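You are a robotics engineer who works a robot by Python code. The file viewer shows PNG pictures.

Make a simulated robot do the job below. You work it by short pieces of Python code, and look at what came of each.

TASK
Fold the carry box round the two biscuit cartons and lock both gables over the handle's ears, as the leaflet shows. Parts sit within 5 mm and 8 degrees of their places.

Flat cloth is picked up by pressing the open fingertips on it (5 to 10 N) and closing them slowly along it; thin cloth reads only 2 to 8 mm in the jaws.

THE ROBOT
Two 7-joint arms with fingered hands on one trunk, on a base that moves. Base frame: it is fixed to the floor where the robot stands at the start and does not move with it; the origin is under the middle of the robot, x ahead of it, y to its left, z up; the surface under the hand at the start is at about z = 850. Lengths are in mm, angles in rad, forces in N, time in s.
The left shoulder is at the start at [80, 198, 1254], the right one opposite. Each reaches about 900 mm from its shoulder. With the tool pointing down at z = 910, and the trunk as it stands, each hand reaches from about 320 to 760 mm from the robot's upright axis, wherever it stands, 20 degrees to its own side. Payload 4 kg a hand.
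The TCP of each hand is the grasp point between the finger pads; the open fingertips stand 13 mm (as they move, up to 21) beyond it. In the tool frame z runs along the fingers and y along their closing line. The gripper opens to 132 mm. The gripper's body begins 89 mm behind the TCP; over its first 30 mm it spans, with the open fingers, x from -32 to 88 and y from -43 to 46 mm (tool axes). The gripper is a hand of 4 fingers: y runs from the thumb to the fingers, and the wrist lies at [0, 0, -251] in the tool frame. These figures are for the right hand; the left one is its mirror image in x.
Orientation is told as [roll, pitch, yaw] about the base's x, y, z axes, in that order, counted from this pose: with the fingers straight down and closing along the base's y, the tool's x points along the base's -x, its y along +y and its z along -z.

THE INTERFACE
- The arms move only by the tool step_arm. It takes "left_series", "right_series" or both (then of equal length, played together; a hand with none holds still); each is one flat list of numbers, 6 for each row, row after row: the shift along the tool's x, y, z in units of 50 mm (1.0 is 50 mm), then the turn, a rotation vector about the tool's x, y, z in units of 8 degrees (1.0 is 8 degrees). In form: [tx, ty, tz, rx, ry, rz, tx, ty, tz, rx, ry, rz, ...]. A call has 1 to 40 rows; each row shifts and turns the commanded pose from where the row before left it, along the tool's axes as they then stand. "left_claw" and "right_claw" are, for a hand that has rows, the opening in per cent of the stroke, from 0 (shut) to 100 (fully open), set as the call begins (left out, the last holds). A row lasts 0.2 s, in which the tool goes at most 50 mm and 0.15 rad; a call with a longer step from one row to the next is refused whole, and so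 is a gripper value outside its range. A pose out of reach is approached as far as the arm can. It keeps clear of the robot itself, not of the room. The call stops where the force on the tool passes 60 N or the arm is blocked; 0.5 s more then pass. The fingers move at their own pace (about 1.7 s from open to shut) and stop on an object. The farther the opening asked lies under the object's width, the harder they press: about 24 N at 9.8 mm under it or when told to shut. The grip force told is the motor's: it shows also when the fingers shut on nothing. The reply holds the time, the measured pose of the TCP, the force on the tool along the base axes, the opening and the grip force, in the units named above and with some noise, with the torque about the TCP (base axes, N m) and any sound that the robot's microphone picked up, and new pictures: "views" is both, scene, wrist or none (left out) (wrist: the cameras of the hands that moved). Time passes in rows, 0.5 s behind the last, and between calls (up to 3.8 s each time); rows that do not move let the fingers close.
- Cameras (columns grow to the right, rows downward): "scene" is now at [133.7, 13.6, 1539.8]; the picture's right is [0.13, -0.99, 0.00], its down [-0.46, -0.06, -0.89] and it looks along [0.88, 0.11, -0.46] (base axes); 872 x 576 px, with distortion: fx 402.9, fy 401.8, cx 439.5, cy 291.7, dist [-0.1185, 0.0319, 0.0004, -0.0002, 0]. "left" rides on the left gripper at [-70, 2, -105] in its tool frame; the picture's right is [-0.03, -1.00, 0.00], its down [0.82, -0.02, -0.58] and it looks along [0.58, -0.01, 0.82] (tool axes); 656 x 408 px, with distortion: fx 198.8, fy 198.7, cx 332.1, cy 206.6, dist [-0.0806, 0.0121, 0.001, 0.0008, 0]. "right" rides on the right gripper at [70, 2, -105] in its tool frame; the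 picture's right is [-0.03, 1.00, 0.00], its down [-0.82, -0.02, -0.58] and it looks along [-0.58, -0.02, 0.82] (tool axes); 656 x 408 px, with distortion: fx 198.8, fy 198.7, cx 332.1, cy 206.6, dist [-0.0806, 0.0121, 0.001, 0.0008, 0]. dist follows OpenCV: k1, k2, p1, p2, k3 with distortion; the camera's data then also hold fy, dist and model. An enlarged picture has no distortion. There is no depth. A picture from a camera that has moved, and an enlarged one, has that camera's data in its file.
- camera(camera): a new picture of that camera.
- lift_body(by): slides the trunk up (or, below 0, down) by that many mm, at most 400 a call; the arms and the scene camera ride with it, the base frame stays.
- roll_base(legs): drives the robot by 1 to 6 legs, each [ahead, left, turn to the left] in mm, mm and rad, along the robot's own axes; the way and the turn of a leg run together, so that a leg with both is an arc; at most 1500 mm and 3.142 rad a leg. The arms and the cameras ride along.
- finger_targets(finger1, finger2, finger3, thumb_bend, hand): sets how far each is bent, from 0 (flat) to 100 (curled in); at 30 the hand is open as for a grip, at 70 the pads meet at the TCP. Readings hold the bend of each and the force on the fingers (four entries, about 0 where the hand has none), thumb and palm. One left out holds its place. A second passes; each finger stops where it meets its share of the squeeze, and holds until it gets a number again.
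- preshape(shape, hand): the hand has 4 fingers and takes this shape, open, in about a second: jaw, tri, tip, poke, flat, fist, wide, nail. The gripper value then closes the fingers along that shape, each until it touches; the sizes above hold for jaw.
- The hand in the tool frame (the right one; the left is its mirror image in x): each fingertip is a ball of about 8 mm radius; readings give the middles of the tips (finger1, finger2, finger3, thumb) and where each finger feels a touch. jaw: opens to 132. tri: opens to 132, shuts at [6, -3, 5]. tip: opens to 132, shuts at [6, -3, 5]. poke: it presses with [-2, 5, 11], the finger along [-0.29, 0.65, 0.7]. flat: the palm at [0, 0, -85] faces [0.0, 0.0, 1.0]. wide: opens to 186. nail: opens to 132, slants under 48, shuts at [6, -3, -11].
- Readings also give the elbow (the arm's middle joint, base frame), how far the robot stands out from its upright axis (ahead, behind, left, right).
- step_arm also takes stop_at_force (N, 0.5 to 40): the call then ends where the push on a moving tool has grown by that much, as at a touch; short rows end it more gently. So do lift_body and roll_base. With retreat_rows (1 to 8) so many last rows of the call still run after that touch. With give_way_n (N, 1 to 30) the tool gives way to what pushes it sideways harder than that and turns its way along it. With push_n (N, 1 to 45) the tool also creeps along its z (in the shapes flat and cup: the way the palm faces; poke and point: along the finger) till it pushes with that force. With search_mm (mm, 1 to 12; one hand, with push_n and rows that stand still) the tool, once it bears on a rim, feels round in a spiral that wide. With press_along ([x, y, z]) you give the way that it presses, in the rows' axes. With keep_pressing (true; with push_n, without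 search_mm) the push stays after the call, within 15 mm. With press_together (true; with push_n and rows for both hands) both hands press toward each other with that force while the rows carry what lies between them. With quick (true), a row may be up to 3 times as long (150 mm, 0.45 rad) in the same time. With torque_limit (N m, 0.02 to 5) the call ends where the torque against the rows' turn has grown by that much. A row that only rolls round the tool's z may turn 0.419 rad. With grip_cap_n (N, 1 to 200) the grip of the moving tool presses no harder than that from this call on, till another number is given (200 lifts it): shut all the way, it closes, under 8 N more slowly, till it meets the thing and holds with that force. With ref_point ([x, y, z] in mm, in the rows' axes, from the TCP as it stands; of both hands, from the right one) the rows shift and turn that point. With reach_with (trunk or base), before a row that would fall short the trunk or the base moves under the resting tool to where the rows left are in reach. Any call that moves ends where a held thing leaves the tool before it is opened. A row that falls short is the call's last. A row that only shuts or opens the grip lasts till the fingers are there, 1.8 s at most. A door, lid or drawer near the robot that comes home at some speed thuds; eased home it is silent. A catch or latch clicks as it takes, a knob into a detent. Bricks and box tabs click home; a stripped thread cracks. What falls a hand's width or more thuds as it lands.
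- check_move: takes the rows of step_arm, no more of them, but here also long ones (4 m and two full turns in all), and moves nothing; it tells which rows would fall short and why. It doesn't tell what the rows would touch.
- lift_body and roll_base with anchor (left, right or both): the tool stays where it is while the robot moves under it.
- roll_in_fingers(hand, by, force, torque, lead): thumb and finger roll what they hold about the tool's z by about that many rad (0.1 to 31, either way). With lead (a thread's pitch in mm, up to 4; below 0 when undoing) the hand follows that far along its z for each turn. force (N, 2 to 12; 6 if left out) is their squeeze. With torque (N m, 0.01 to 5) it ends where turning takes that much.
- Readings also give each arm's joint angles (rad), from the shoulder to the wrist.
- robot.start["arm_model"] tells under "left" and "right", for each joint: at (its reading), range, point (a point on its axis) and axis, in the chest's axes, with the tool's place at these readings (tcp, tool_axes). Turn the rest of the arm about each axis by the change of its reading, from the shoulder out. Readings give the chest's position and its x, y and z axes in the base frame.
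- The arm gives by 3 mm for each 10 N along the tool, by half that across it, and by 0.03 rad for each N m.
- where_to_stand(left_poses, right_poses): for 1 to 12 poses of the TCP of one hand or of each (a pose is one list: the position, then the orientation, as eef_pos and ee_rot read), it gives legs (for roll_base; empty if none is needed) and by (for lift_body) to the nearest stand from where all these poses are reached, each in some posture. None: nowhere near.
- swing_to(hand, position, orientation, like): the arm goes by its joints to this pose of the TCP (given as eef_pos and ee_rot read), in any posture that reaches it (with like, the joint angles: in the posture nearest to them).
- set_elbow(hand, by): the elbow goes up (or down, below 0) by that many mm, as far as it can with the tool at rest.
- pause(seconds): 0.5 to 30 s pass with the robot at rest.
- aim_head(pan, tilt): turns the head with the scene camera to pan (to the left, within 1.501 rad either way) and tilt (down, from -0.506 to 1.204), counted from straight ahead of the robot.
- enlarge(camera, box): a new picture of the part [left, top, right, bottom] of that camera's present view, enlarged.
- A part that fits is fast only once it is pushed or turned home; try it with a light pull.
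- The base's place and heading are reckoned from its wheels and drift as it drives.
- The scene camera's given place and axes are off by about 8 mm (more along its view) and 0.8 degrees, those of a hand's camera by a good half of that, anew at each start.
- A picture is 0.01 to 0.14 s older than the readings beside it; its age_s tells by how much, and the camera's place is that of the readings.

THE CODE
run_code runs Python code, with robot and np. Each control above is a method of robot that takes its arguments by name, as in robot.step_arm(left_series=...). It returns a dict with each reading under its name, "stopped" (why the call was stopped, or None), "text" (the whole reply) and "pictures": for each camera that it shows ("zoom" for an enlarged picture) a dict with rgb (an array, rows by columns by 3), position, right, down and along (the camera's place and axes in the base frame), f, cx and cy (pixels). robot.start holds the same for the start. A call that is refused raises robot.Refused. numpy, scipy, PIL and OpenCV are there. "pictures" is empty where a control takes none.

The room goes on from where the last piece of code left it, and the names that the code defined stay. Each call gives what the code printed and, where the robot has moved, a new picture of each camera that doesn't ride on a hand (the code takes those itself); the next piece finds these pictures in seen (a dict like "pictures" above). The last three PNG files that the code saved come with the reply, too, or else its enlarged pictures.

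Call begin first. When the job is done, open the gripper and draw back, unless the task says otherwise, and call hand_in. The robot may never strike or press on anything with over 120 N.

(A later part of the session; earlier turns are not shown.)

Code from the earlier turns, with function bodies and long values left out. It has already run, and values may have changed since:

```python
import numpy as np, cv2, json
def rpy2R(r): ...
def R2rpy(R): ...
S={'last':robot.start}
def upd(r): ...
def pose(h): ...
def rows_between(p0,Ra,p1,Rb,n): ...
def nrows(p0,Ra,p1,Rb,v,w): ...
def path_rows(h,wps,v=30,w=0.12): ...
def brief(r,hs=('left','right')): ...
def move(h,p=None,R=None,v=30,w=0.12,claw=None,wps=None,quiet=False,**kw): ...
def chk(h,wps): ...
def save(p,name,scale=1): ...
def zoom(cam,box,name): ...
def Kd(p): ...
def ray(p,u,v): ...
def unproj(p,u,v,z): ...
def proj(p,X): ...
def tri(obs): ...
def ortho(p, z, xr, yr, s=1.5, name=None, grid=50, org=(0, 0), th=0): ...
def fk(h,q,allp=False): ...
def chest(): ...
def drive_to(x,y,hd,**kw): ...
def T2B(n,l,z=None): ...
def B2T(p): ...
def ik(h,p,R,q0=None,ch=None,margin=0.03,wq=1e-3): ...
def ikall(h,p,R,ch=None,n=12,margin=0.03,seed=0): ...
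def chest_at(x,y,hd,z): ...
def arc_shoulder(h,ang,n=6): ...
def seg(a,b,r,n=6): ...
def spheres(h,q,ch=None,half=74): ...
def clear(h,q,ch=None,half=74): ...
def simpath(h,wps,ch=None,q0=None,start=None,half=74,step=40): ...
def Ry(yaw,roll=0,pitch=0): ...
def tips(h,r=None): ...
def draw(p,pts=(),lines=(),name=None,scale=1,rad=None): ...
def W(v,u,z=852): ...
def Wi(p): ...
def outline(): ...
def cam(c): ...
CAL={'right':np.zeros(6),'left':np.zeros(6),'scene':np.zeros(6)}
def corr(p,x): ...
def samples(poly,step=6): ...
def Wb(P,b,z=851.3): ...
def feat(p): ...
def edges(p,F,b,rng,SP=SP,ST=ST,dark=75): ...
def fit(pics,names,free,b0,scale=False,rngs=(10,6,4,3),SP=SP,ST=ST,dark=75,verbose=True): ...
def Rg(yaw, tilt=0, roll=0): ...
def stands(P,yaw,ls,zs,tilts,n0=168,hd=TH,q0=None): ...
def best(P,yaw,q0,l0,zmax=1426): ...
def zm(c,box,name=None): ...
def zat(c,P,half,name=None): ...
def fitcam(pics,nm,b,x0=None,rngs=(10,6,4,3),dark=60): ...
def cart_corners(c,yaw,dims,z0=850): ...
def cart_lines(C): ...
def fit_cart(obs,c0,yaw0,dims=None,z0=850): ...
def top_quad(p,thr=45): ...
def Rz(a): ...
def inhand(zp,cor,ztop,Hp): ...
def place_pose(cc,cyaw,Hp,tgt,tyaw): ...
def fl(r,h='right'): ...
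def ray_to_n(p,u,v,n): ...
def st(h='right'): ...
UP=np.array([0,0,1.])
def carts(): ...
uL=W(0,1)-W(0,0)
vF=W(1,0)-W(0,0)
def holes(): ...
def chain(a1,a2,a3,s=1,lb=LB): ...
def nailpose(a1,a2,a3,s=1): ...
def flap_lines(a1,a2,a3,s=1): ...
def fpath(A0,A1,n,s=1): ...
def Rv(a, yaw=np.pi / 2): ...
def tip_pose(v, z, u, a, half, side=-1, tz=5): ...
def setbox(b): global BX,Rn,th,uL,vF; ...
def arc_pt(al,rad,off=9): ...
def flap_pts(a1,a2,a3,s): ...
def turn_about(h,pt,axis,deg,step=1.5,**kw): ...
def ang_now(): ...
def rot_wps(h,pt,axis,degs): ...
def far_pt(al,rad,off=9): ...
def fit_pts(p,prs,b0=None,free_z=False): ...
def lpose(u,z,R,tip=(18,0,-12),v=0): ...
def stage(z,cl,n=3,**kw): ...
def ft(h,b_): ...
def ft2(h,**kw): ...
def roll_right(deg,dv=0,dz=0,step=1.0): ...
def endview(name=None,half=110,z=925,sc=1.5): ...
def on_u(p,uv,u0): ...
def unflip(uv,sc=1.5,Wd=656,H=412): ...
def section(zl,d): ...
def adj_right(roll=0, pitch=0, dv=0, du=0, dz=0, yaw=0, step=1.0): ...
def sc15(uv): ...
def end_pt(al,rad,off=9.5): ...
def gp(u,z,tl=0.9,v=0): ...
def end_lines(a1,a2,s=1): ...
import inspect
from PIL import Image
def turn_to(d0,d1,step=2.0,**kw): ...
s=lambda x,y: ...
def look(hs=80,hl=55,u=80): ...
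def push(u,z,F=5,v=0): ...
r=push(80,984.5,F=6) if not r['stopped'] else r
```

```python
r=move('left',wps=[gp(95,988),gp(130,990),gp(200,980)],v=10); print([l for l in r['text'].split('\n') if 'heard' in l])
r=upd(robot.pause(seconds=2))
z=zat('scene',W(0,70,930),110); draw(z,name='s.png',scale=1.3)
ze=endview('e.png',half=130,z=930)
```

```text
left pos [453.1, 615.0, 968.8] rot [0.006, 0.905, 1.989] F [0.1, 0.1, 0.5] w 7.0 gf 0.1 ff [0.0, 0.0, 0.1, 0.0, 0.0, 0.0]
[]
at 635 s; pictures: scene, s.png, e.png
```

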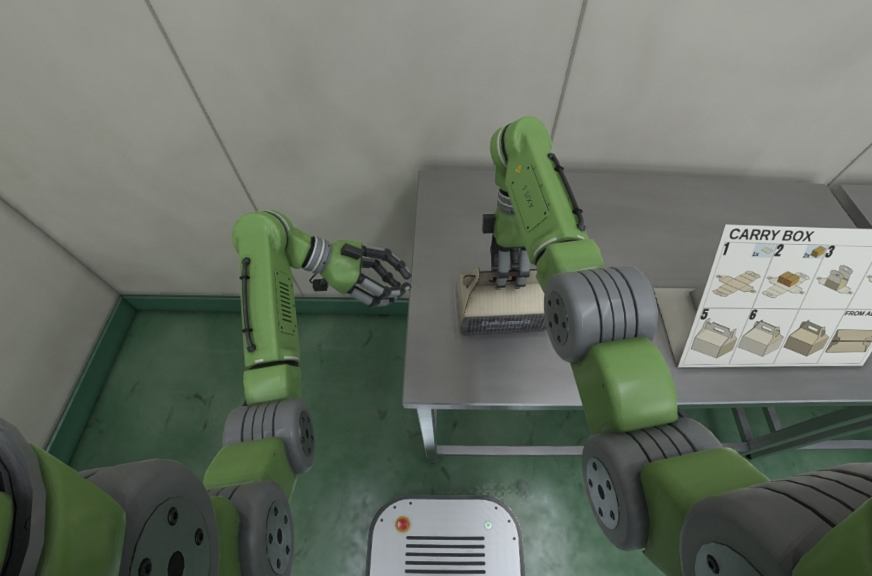

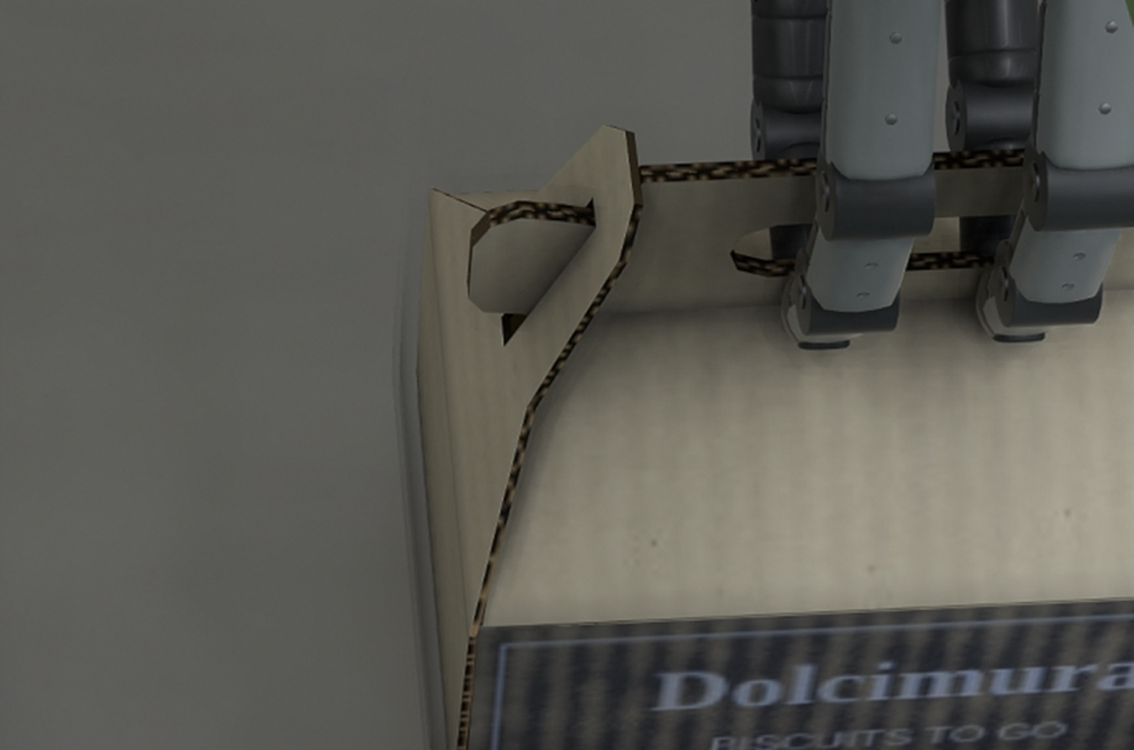

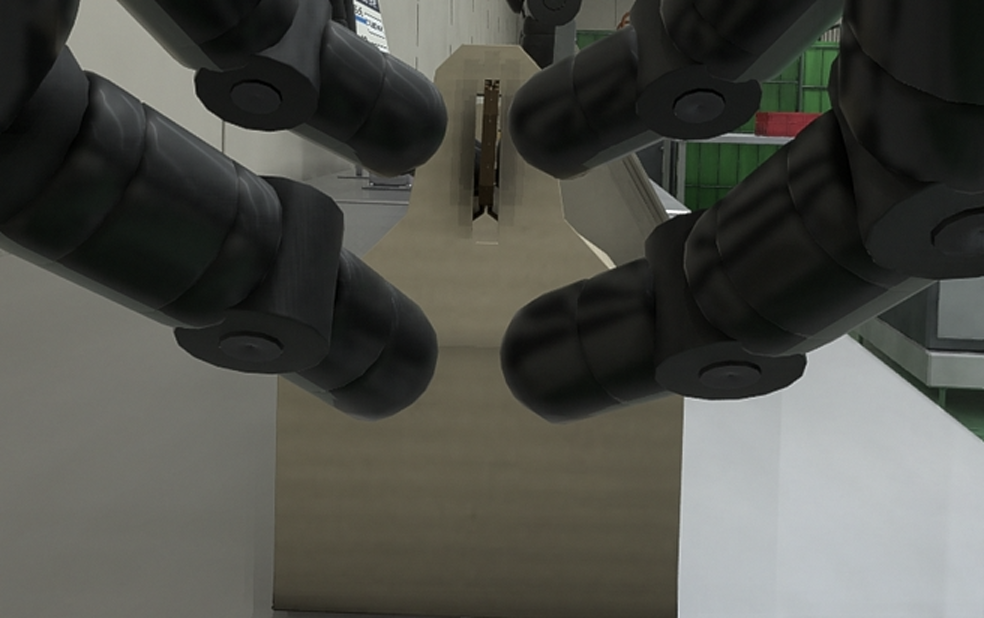

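```python
r=move('left',wps=[gp(290,950)],v=30)
C0=tips('right').mean(0); P0r,R0r=pose('right'); print(C0)
for a,b in ((0,-30),(-30,-60),(-60,-90)):
    r=turn_to(a,b,stop_at_force=8); print([l for l in r['text'].split('\n') if 'heard' in l])
    if r['stopped']: break
p=corr(cam('right'),CAL['right']); draw(p,name='r.png',scale=1.5)
z=zat('scene',W(0,0,900),180,'s.png')
```

```text
left pos [415.4, 699.6, 938.9] rot [-0.009, 0.902, 1.968] F [-0.1, 0.5, 0.3] w 7.0 gf 0.1 ff [0.0, 0.0, 0.0, 0.0, 0.0, 0.0]
heard click
[534.63 427.61 963.26]
right pos [540.4, 426.2, 965.8] rot [0.339, -0.014, 1.483] F [-0.3, -1.0, 2.1] w 0.6 gf 12.2 ff [10.4, 12.0, 8.5, 0.0, 15.4, 0.0]
[0.0, 0.01, 0.12] [ 0.2 -0.7 -0.2]
   q [-0.079, 0.358, 0.953, 0.394, 2.251, 2.627, -0.517] chest z 1363.8 clear [243. 318. 122.] T [646.89 234.96 965.8 ]
[]
right pos [539.2, 425.0, 964.3] rot [0.332, -0.023, 0.954] F [0.0, -0.1, 2.4] w 0.6 gf 12.2 ff [10.3, 11.5, 9.2, 0.1, 13.7, 0.0]
[-0.02, -0.01, 0.1] [ 0.1  0.8 -2.1]
   q [-0.017, 0.199, 0.899, 0.75, 2.353, 2.649, -0.014] chest z 1363.8 clear [241. 351. 122.] T [645.38 234.2  964.3 ]
[]
right pos [537.2, 421.9, 966.4] rot [0.334, -0.021, 0.425] F [-0.8, 0.3, -0.4] w 0.6 gf 12.4 ff [11.2, 10.1, 9.3, 0.1, 12.1, 0.0]
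[-0.02, -0.04, 0.04] [ 0.4 -0.7 -0. ]
   q [0.01, 0.079, 0.787, 1.119, 2.456, 2.581, 0.578] chest z 1363.7 clear [230. 394. 123.] T [642.5  231.89 966.4 ]
[]
at 647 s; pictures: scene, r.png, s.png
```

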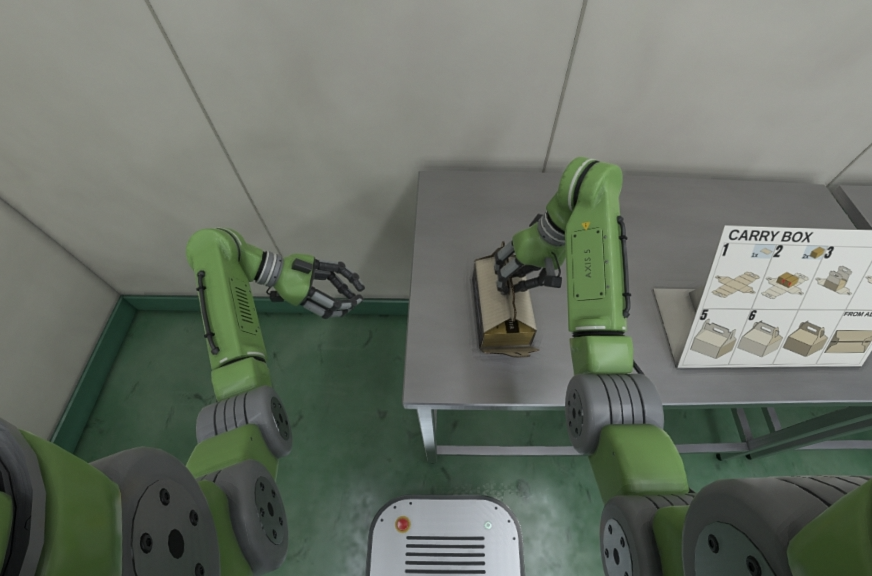

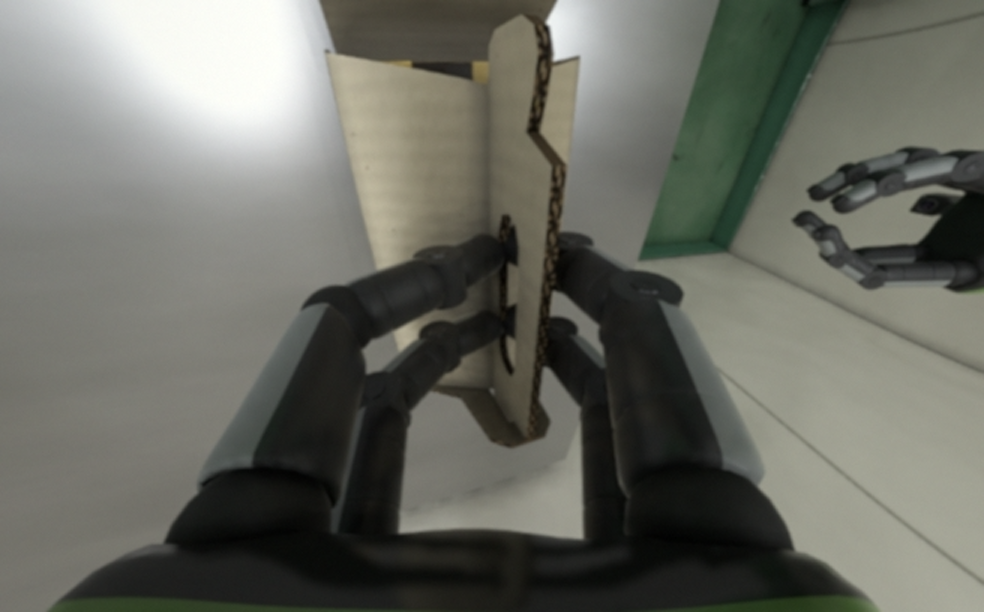

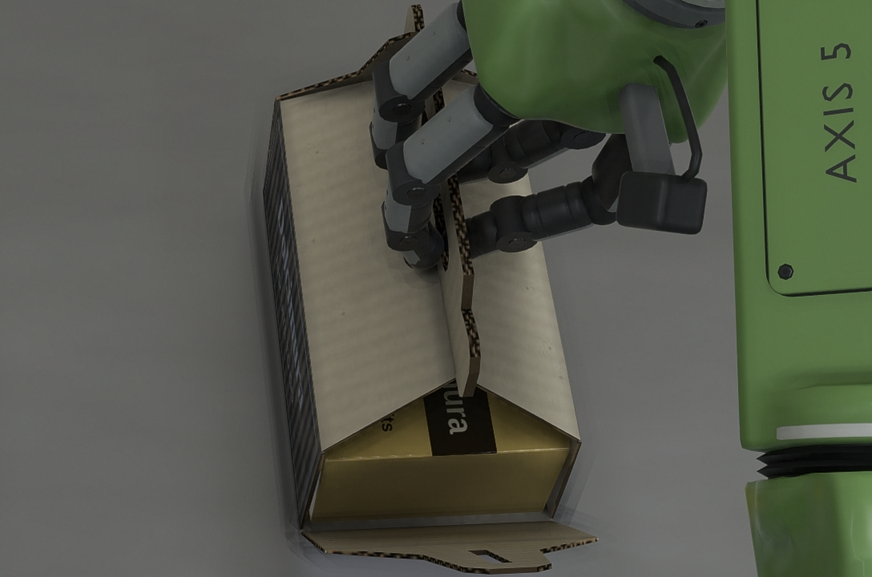

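```python
heard=lambda r:[l for l in r['text'].split('\n') if 'heard' in l]
for a,b in ((-90,-120),(-120,-150),(-150,-182),(-182,-180)):
    r=turn_to(a,b,stop_at_force=8); print(heard(r))
    if r['stopped']: break
r=upd(robot.pause(seconds=1.5)); print(heard(r),r['right_mean force'],r['right_torque'],r['right_fingertips'],r['right_gripper_width'])
z=zm('right',[270,220,420,320],'r.png')
z=zat('scene',W(0,40,900),200); draw(z,lines=end_lines(58,62),name='s.png',scale=1.3)
r=move('left',wps=[gp(250,925)],v=30,claw=50); print(heard(r))
r=upd(robot.pause(seconds=1))
zl=zat('left',W(0,125,925),130); im=draw(zl,lines=end_lines(58,62),scale=1.5); Image.fromarray(im[::-1,::-1]).save('l.png')
```

```text
right pos [534.6, 422.0, 965.0] rot [0.334, -0.02, -0.082] F [-0.1, 1.0, -0.2] w 0.8 gf 12.0 ff [11.0, 10.1, 10.0, 0.0, 11.5, 0.0]
[-0.05, -0.07, 0.0] [ 0.5 -0.1 -1.6]
   q [-0.014, -0.005, 0.677, 1.407, 2.512, 2.436, 1.204] chest z 1363.7 clear [244. 395. 122.] T [640.07 232.8  965.  ]
[]
right pos [529.8, 421.6, 966.1] rot [0.326, -0.022, -0.619] F [0.0, -0.6, 0.1] w 0.2 gf 12.1 ff [11.0, 9.7, 9.3, 0.0, 11.5, 0.1]
[0.01, -0.01, 0.01] [-1.6 -1.6 -0.5]
   q [-0.101, -0.061, 0.604, 1.6, 2.426, 2.325, 1.841] chest z 1363.7 clear [272. 374. 124.] T [635.38 233.92 966.1 ]
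[]
right pos [529.5, 426.6, 967.1] rot [0.331, -0.015, -1.169] F [0.0, 0.1, 0.3] w 0.6 gf 12.3 ff [11.0, 10.4, 9.6, 0.0, 11.6, 0.0]
[-0.03, 0.02, 0.0] [-0.4  1.2  0.3]
   q [-0.223, -0.044, 0.548, 1.653, 2.215, 2.314, 2.431] chest z 1363.7 clear [305. 370. 123.] T [636.67 238.77 967.1 ]
[]
right pos [529.4, 423.9, 966.3] rot [0.33, -0.019, -1.143] F [0.8, 1.1, 0.4] w 0.6 gf 12.3 ff [11.0, 10.3, 9.8, 0.0, 11.7, 0.0]
[-0.01, -0.04, 0.0] [-0.6 -1.4 -0.5]
   q [-0.215, -0.049, 0.552, 1.655, 2.227, 2.314, 2.4] chest z 1363.7 clear [303. 370. 124.] T [635.73 236.23 966.3 ]
[]
[] [0.15, 0.03, 0.14] [0.01, 0.05, -0.02] [[18.3, 10.8, 7.5], [-17.6, 10.4, 7.0], [-17.3, -3.5, 3.2], [17.6, -2.6, 2.5]] 0.6
left pos [432.3, 660.2, 913.5] rot [0.002, 0.897, 1.986] F [-0.3, 0.6, 0.4] w 63.4 gf 0.2 ff [0.0, 0.0, 0.0, 0.1, 0.1, 0.1]
[]
at 662 s; pictures: scene, r.png, s.png, l.png
```

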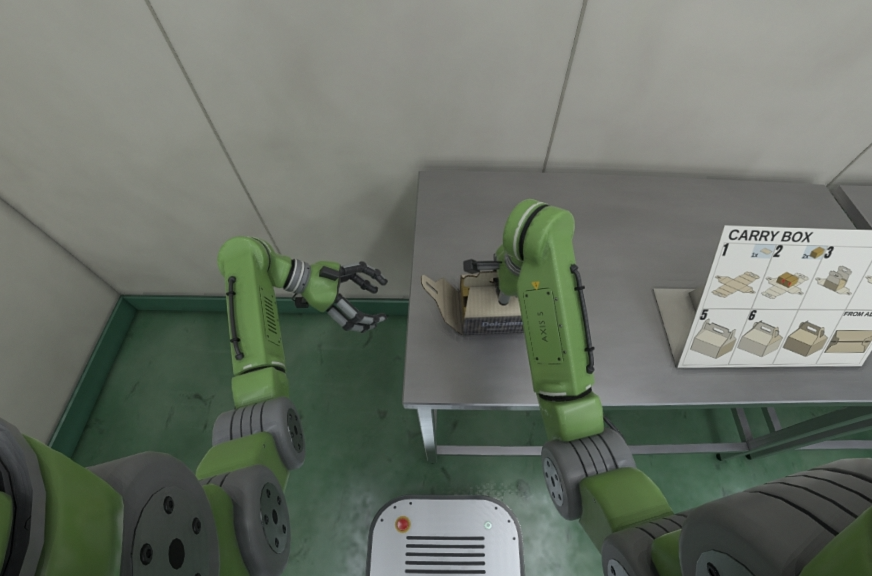

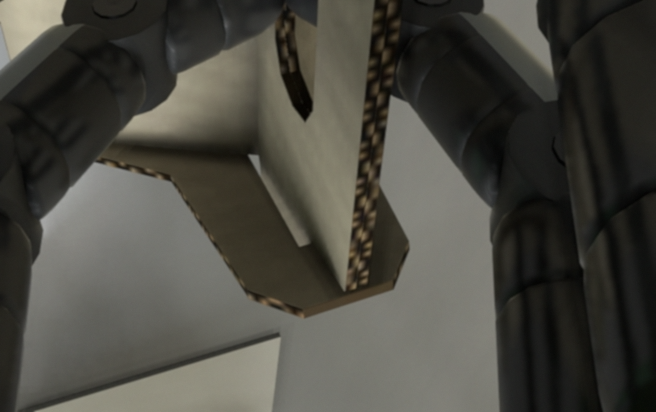

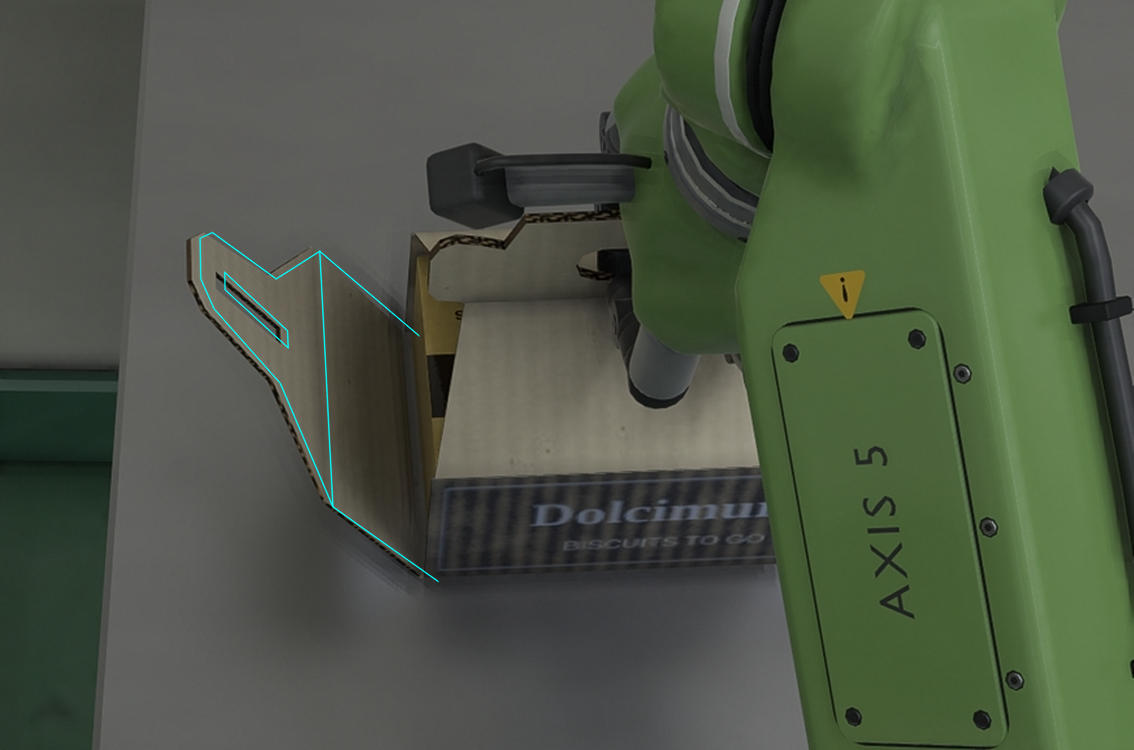

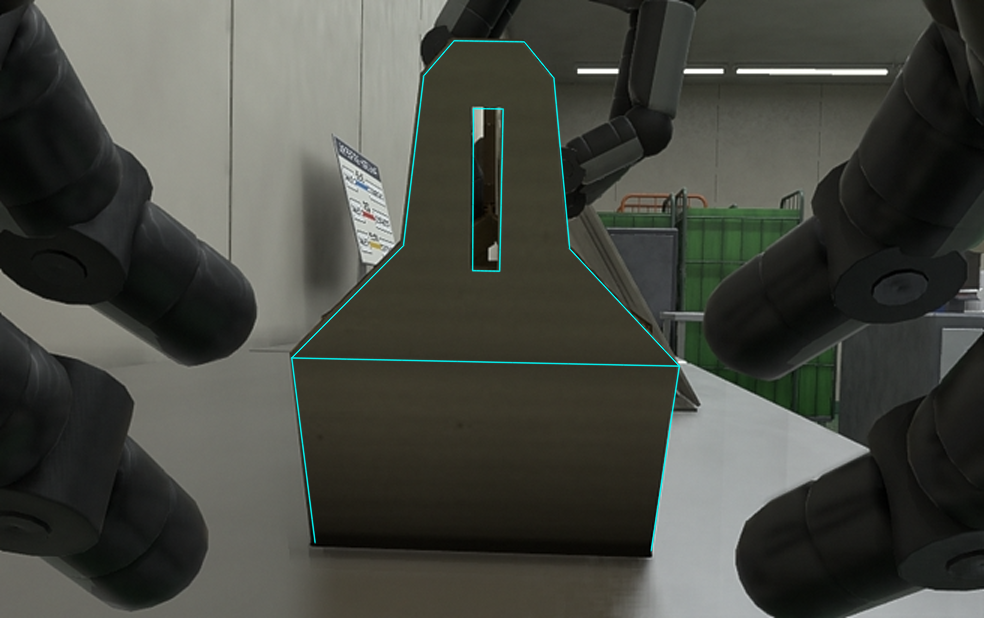

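```python
r=adj_right(dz=-1.0); print(heard(r))
r=move('left',wps=[gp(215,945)],v=20,claw=6)
r=upd(robot.step_arm(left_series=[0]*6*4,left_claw=6)); print(np.round([Wi(t) for t in tips('left')],1))
r=move('left',wps=[gp(*end_pt(a,134)) for a in (50,55,60,65,70,75,80)]+[gp(106,985)],v=15,stop_at_force=4); print(heard(r))
print(np.round([Wi(t) for t in tips('left')],1))
look()
```

```text
R [ -6.69   7.1  964.6 ] [0.328, -0.02, -1.143] w 1.3 F(v,u,z) [0.04 0.94 1.69] T [-0.01  0.03 -0.01] [[5.7, 25.5, 960.6], [5.7, -10.4, 961.7], [-8.2, -11.2, 961.1], [-8.4, 24.0, 961.6]]
[]
left pos [443.7, 630.0, 934.0] rot [-0.002, 0.898, 1.982] F [-0.1, 0.0, 1.5] w 17.2 gf 9.1 ff [0.0, 0.0, 0.0, 0.0, 0.1, 0.1]
[[-13.2 236.5 916.9]
 [-13.8 213.6 945. ]
 [  9.6 214.3 944.6]
 [ 10.7 235.9 916.5]]
left pos [488.4, 532.6, 974.8] rot [0.001, 0.901, 1.982] F [-0.4, -0.5, 0.8] w 7.7 gf 0.1 ff [0.0, 0.1, 0.0, 0.0, 0.1, 0.0]
[]
[[-11.8 130.2 958. ]
 [-12.5 107.2 986.1]
 [ 10.9 107.9 985.6]
 [ 12.1 129.6 957.6]]
at 672 s; pictures: scene, s.png, l.png
```

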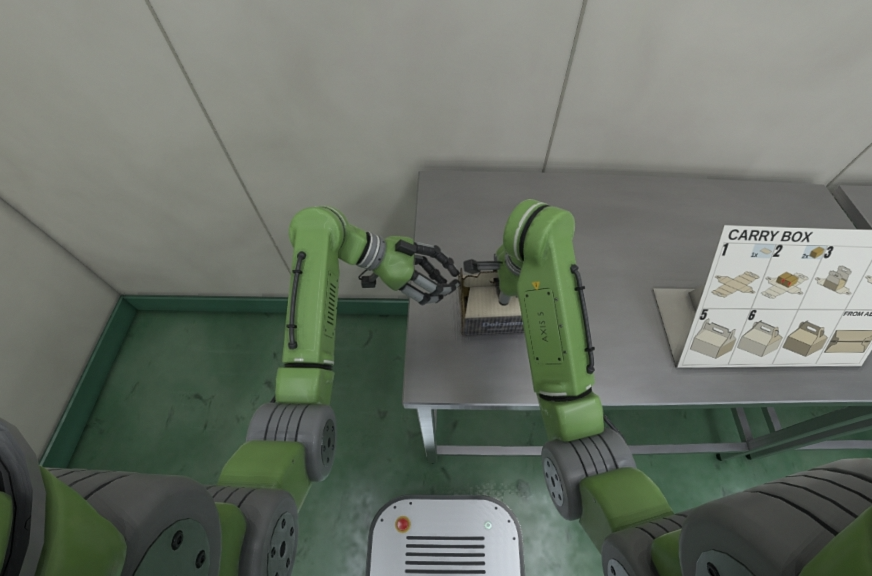

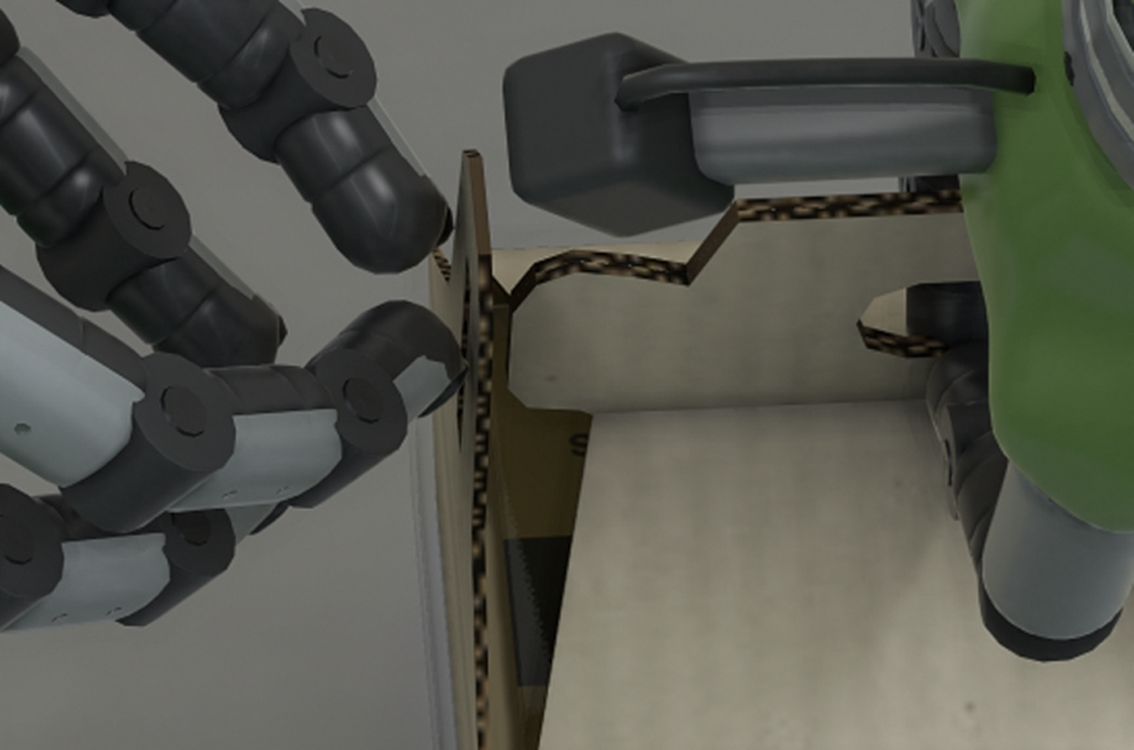

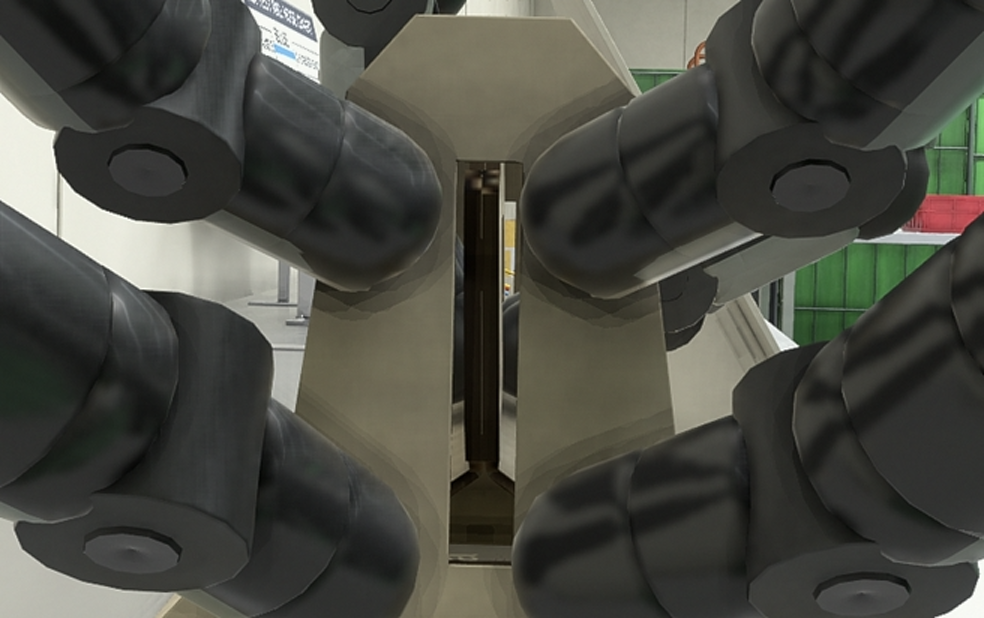

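```python
r=push(98,985); 
if not r['stopped']: r=push(91,985)
look()
```

```text
stopped: None
L F [-0.01 -0.12  0.04] [0.0, 0.2, 0.0, 0.1, 0.0, 0.0] R F [0.14 0.1  2.17] tips [[-12.1, 96.3, 984.2], [11.3, 97.0, 983.7]]
stopped: None
L F [0.03 0.41 0.06] [0.0, 0.5, 0.0, 0.0, 0.1, 0.0] R F [-0.16  0.14  2.29] tips [[-12.9, 91.0, 984.2], [10.2, 92.6, 984.5]]
at 677 s; pictures: scene, s.png, l.png
```

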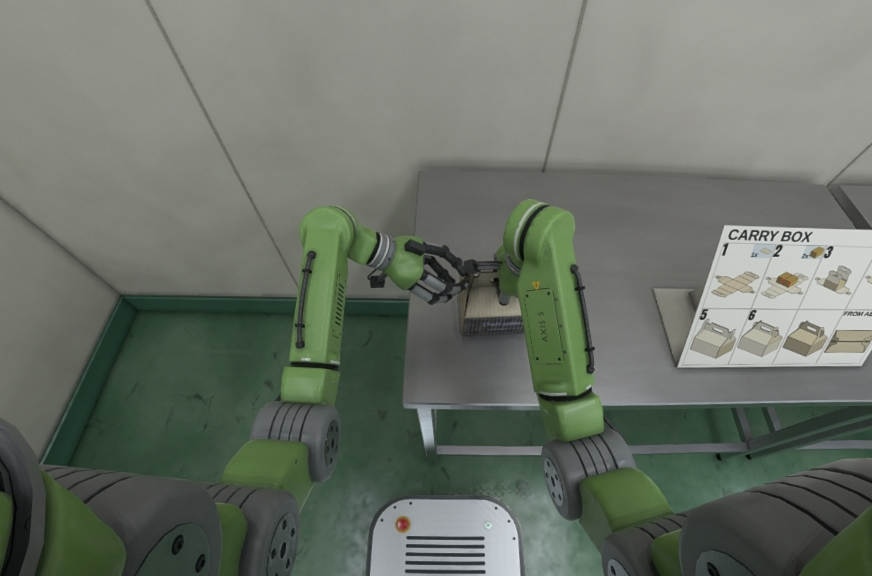

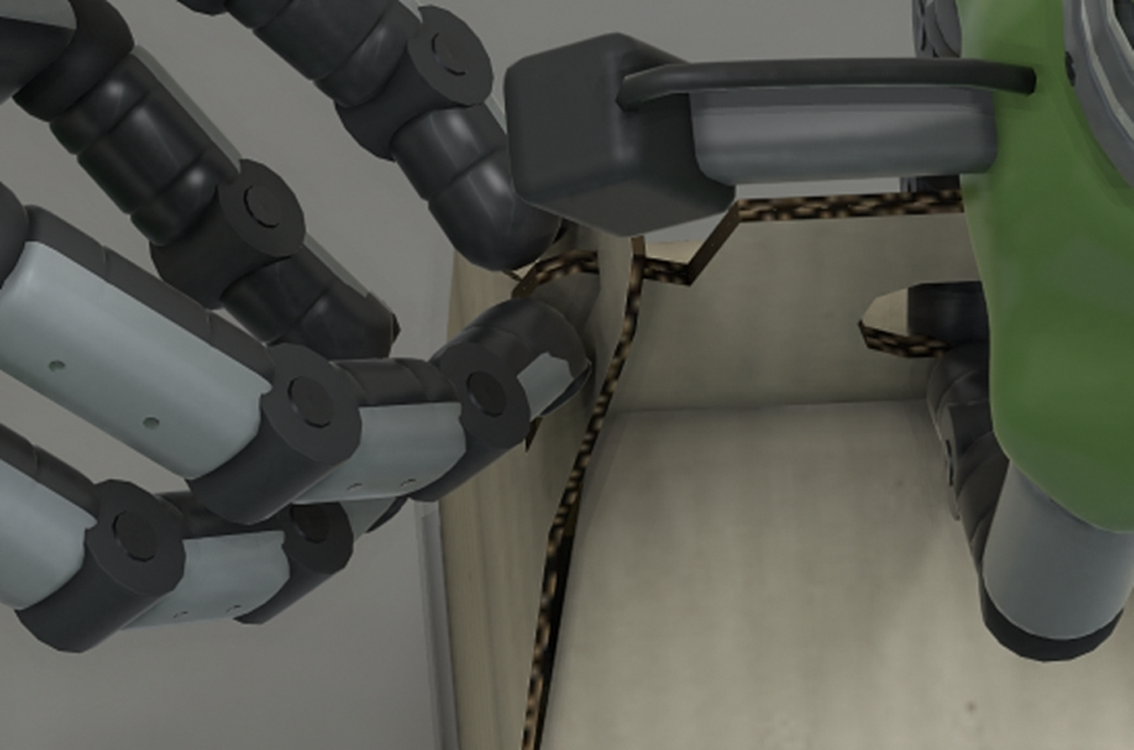

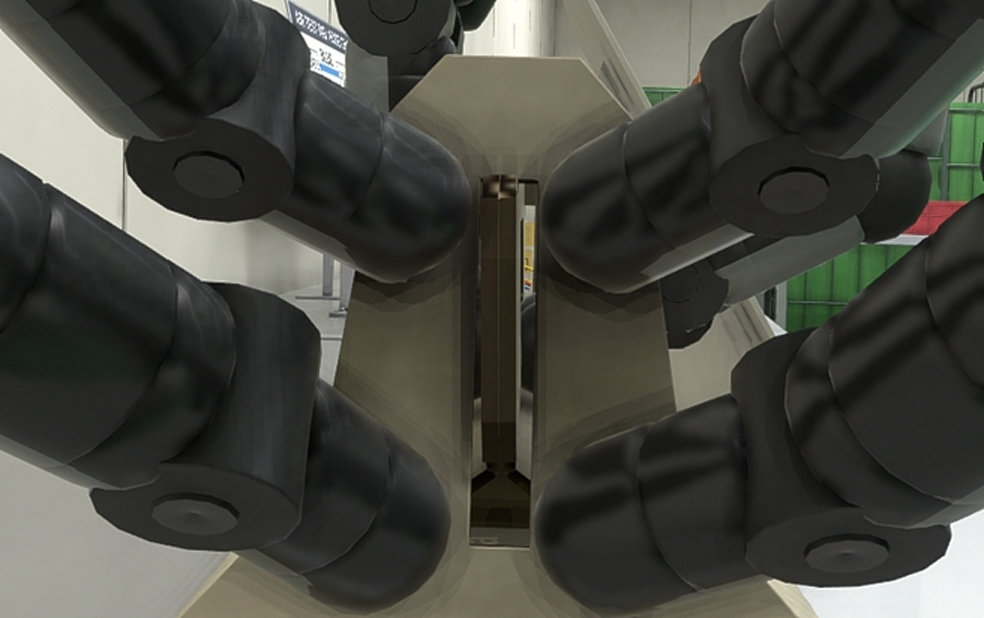

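```python
r=push(84,985,F=5,v=0.7)
if not r['stopped']: r=push(79.5,984.5,F=5,v=0.7)
look()
```

```text
stopped: None
>> heard: click, click, click
L F [-0.5   2.25  1.51] [0.0, 2.8, 0.0, 0.1, 0.0, 0.0] R F [ 0.24 -1.26  1.82] tips [[-11.0, 83.7, 985.7], [12.3, 83.4, 985.7]]
stopped: None
L F [-0.43  2.96  0.46] [0.0, 0.7, 2.1, 0.0, 0.1, 0.0] R F [ 0.05 -1.64  2.13] tips [[-11.5, 79.8, 984.8], [11.8, 79.5, 984.9]]
at 682 s; pictures: scene, s.png, l.png
```

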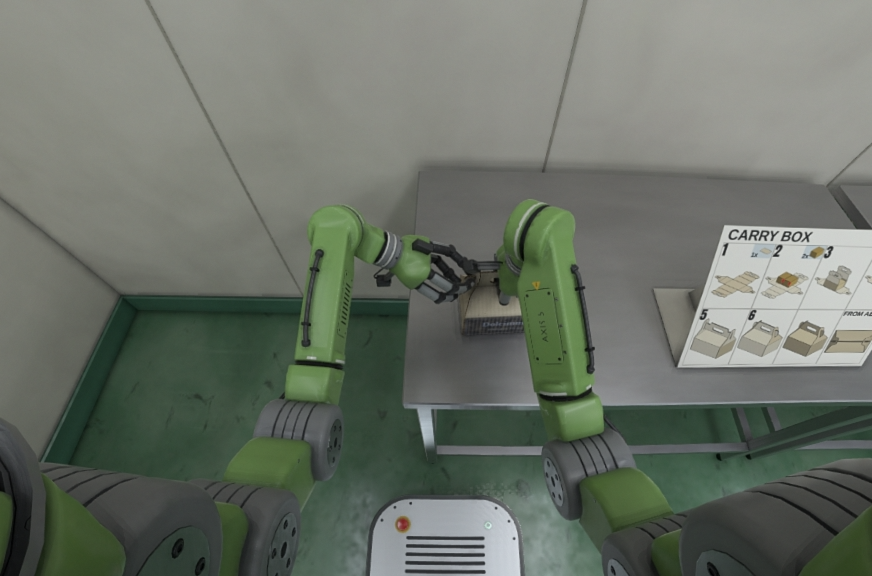

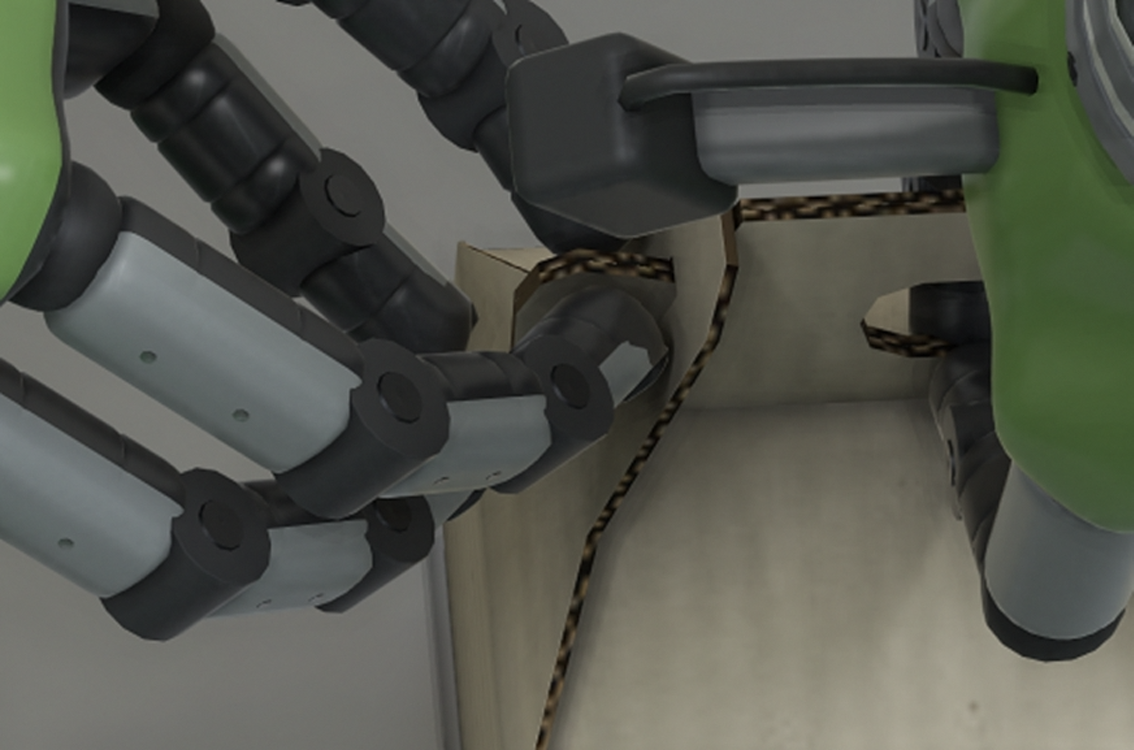

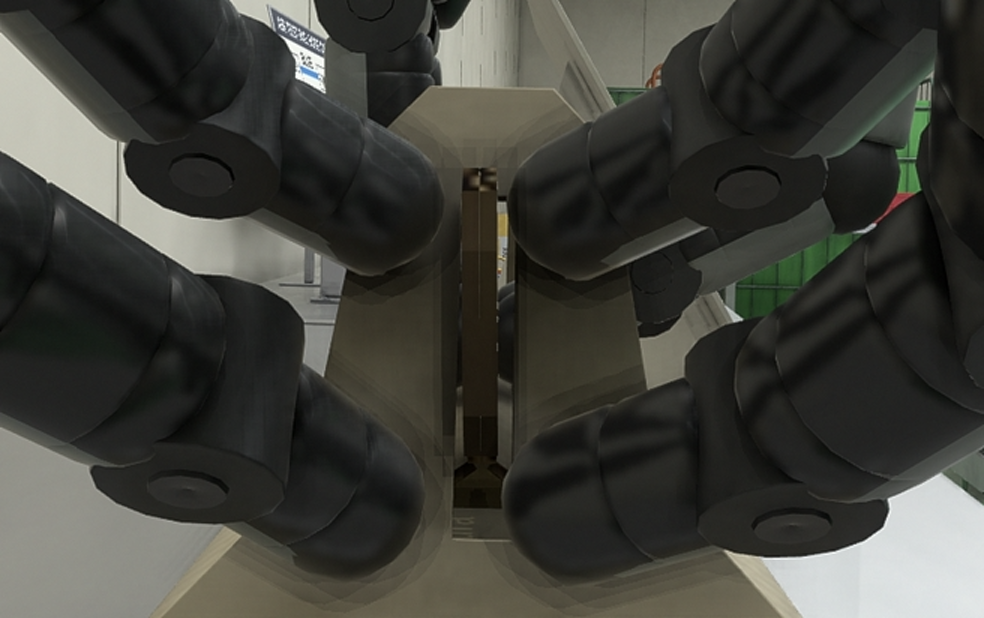

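```python
r=move('left',wps=[gp(95,988),gp(130,990),gp(200,980),gp(260,960)],v=12); print(heard(r))
r=upd(robot.pause(seconds=3)); print(heard(r))
z=zat('scene',W(0,70,930),110); draw(z,name='s.png',scale=1.3)
p=corr(cam('right'),CAL['right']); draw(p,name='r.png',scale=1.5)
pr,Rr=pose('right'); print(B2T(pr), S['last']['robot x, y, heading'])
tgt=T2B(np.array([843,97,pr[2]])); print(tgt)
chk('right',[(pr+(tgt-pr)*k/4,Rr) for k in (1,2,3,4)])
simpath('right',[(pr+(tgt-pr)*k/4,Rr) for k in (1,2,3,4)])
```

```text
left pos [427.9, 672.8, 950.3] rot [0.009, 0.893, 1.989] F [0.0, -0.9, 0.5] w 7.6 gf 0.1 ff [0.0, 0.1, 0.0, 0.1, 0.0, 0.0]
[]
[]
[635.98 235.41 966.6 ] [-14.0, 348.1, 0.356]
Traceback (most recent call last):
  File "code147", line 6, in <module>
    tgt=T2B(np.array([843,97,pr[2]])); print(tgt)
TypeError: T2B() missing 1 required positional argument: 'l'
at 688 s; pictures: scene, s.png, r.png
```

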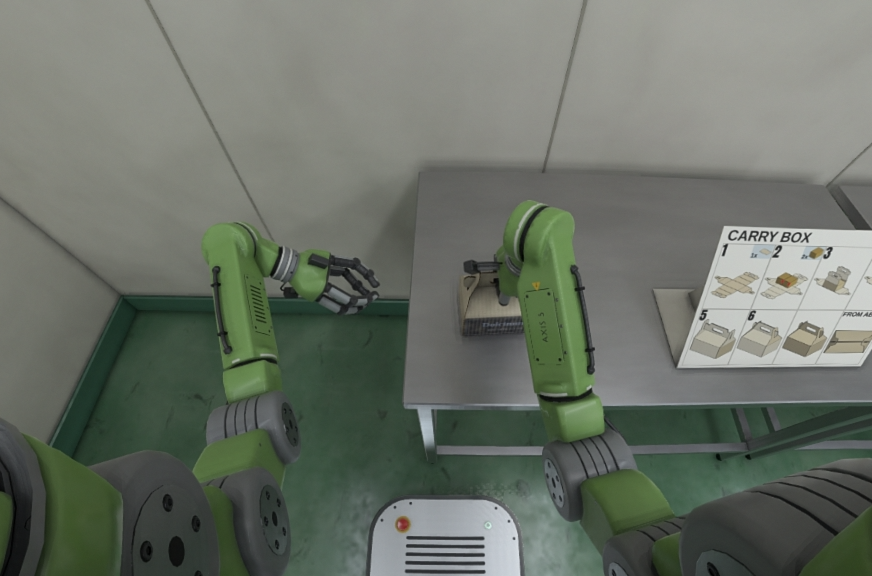

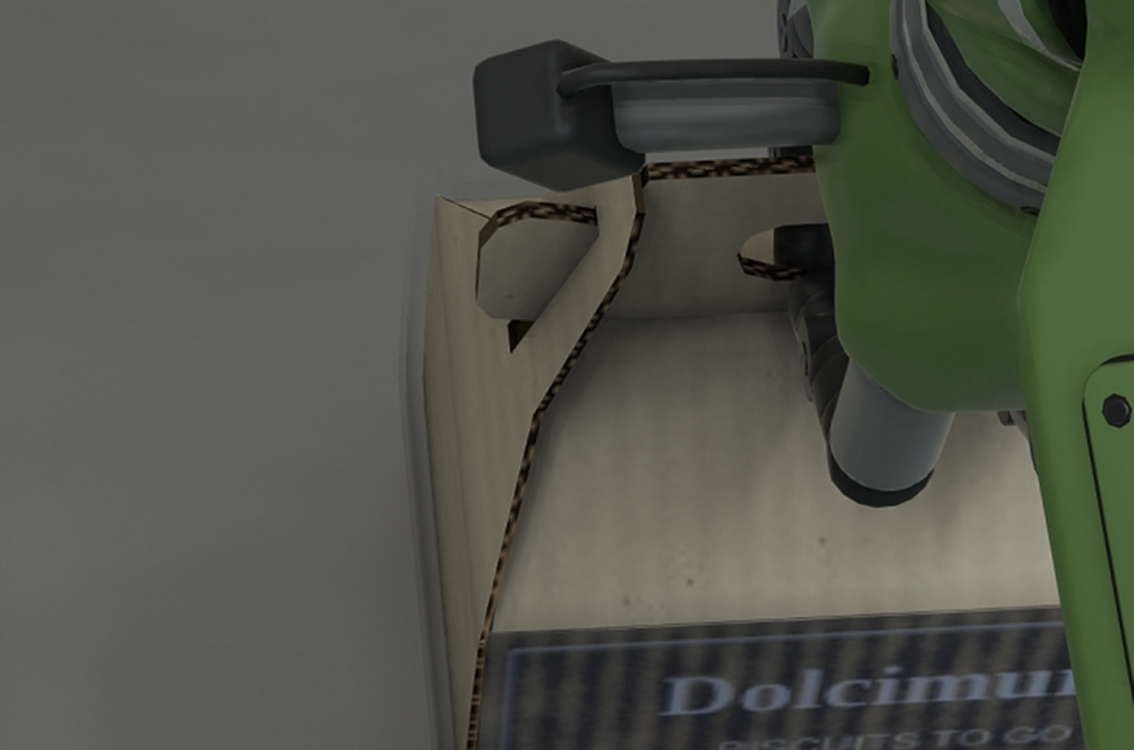

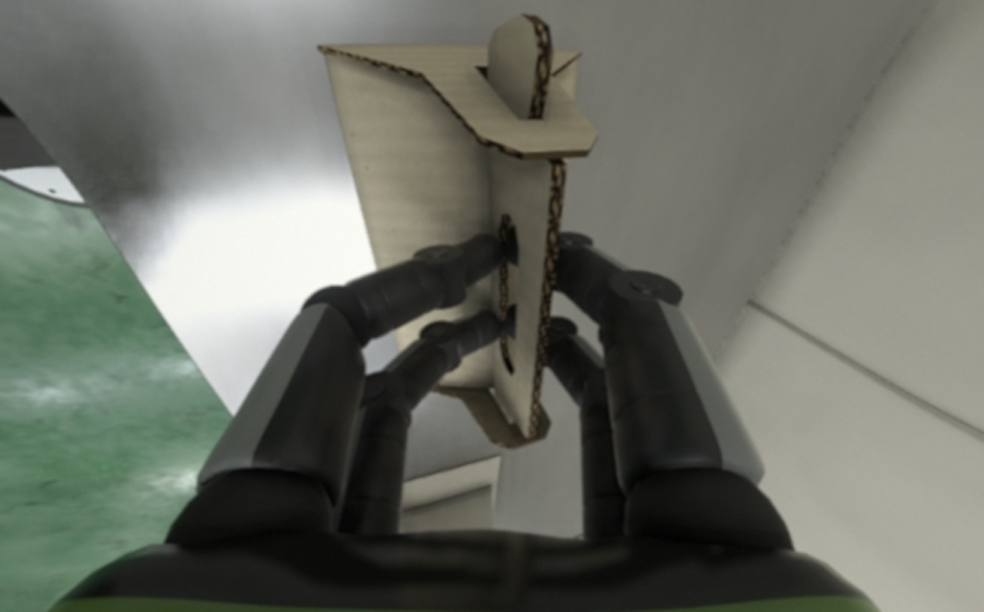

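```python
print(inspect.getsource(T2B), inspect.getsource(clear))
tgt=np.array(T2B(843,97,pr[2])); print(tgt,pr)
wp=[(pr+(tgt-pr)*k/4,Rr) for k in (1,2,3,4)]
chk('right',wp)
simpath('right',wp)
s0=robot.start['pictures']['scene']; Image.fromarray(s0['rgb']).save('start.png')
```

```text
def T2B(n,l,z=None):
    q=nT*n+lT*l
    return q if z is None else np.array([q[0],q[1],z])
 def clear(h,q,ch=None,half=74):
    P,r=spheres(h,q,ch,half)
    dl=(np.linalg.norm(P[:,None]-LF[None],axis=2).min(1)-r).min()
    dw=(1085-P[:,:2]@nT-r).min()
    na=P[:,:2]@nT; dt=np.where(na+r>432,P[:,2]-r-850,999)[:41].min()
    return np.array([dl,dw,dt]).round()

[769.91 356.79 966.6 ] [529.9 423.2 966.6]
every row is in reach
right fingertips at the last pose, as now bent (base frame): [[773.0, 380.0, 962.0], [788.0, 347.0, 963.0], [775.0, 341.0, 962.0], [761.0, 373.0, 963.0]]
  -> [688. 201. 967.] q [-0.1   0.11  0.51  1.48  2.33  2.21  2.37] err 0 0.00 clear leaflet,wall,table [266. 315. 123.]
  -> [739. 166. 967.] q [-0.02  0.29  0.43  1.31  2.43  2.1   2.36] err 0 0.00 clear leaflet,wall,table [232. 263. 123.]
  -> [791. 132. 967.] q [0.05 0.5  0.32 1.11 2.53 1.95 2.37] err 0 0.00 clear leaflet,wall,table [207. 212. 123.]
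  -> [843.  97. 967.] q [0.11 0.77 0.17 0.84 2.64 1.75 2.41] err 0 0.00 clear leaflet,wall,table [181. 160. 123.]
at 688 s; pictures: scene, start.png
```

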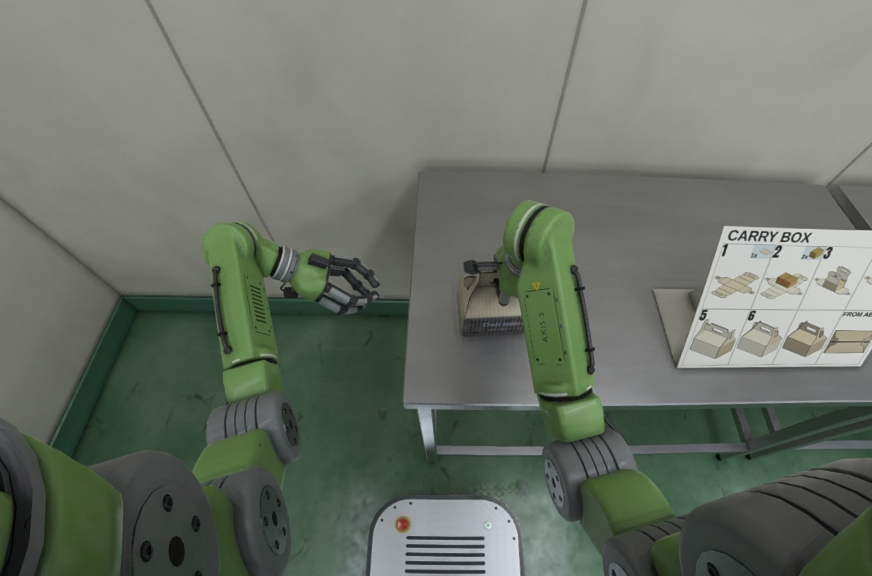

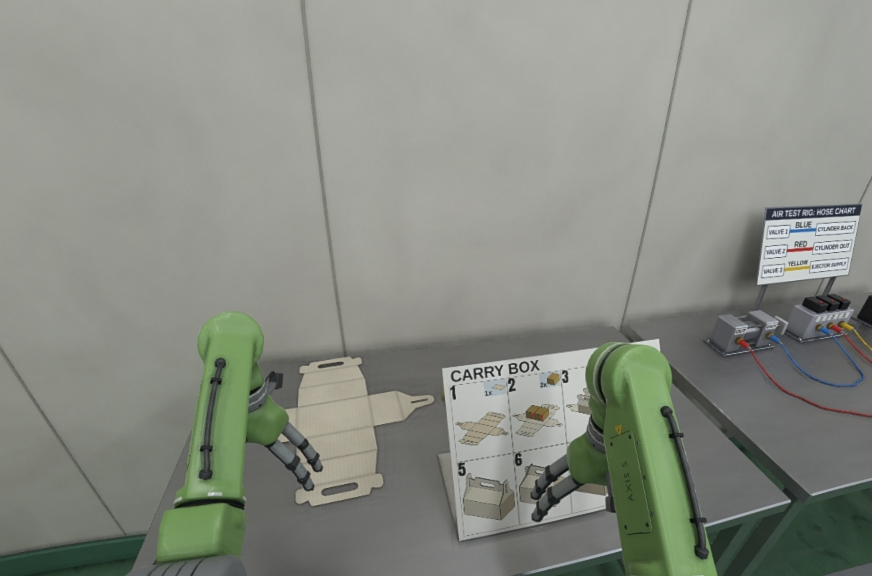

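```python
for k in (1,2):
    r=move('right',wps=[(pr+(tgt-pr)*k/4+UP*0.5,Rr)],v=4,stop_at_force=7); print(heard(r),r['right_torque'])
    if r['stopped']: break
st('right')
p=corr(cam('right'),CAL['right']); draw(p,name='r.png',scale=1.5)
z=zat('scene',pose('right')[0]-UP*50,170,'s.png')
```

```text
right pos [587.9, 407.4, 965.5] rot [0.328, -0.021, -1.143] F [-0.2, 0.6, 2.1] w 0.7 gf 12.0 ff [11.3, 10.5, 11.9, 0.0, 12.0, 0.0]
[] [-0.03, 0.02, -0.01]
right pos [652.2, 390.8, 966.3] rot [0.325, -0.016, -1.143] F [-0.2, 0.5, 0.5] w 0.7 gf 12.1 ff [11.4, 10.2, 9.9, 0.0, 11.7, 0.0]
[] [0.0, 0.03, -0.03]
   q [-0.016, 0.283, 0.431, 1.319, 2.424, 2.107, 2.358] chest z 1365.4 clear [231. 264. 123.] T [741.92 166.25 966.3 ]
at 696 s; pictures: scene, r.png, s.png
```

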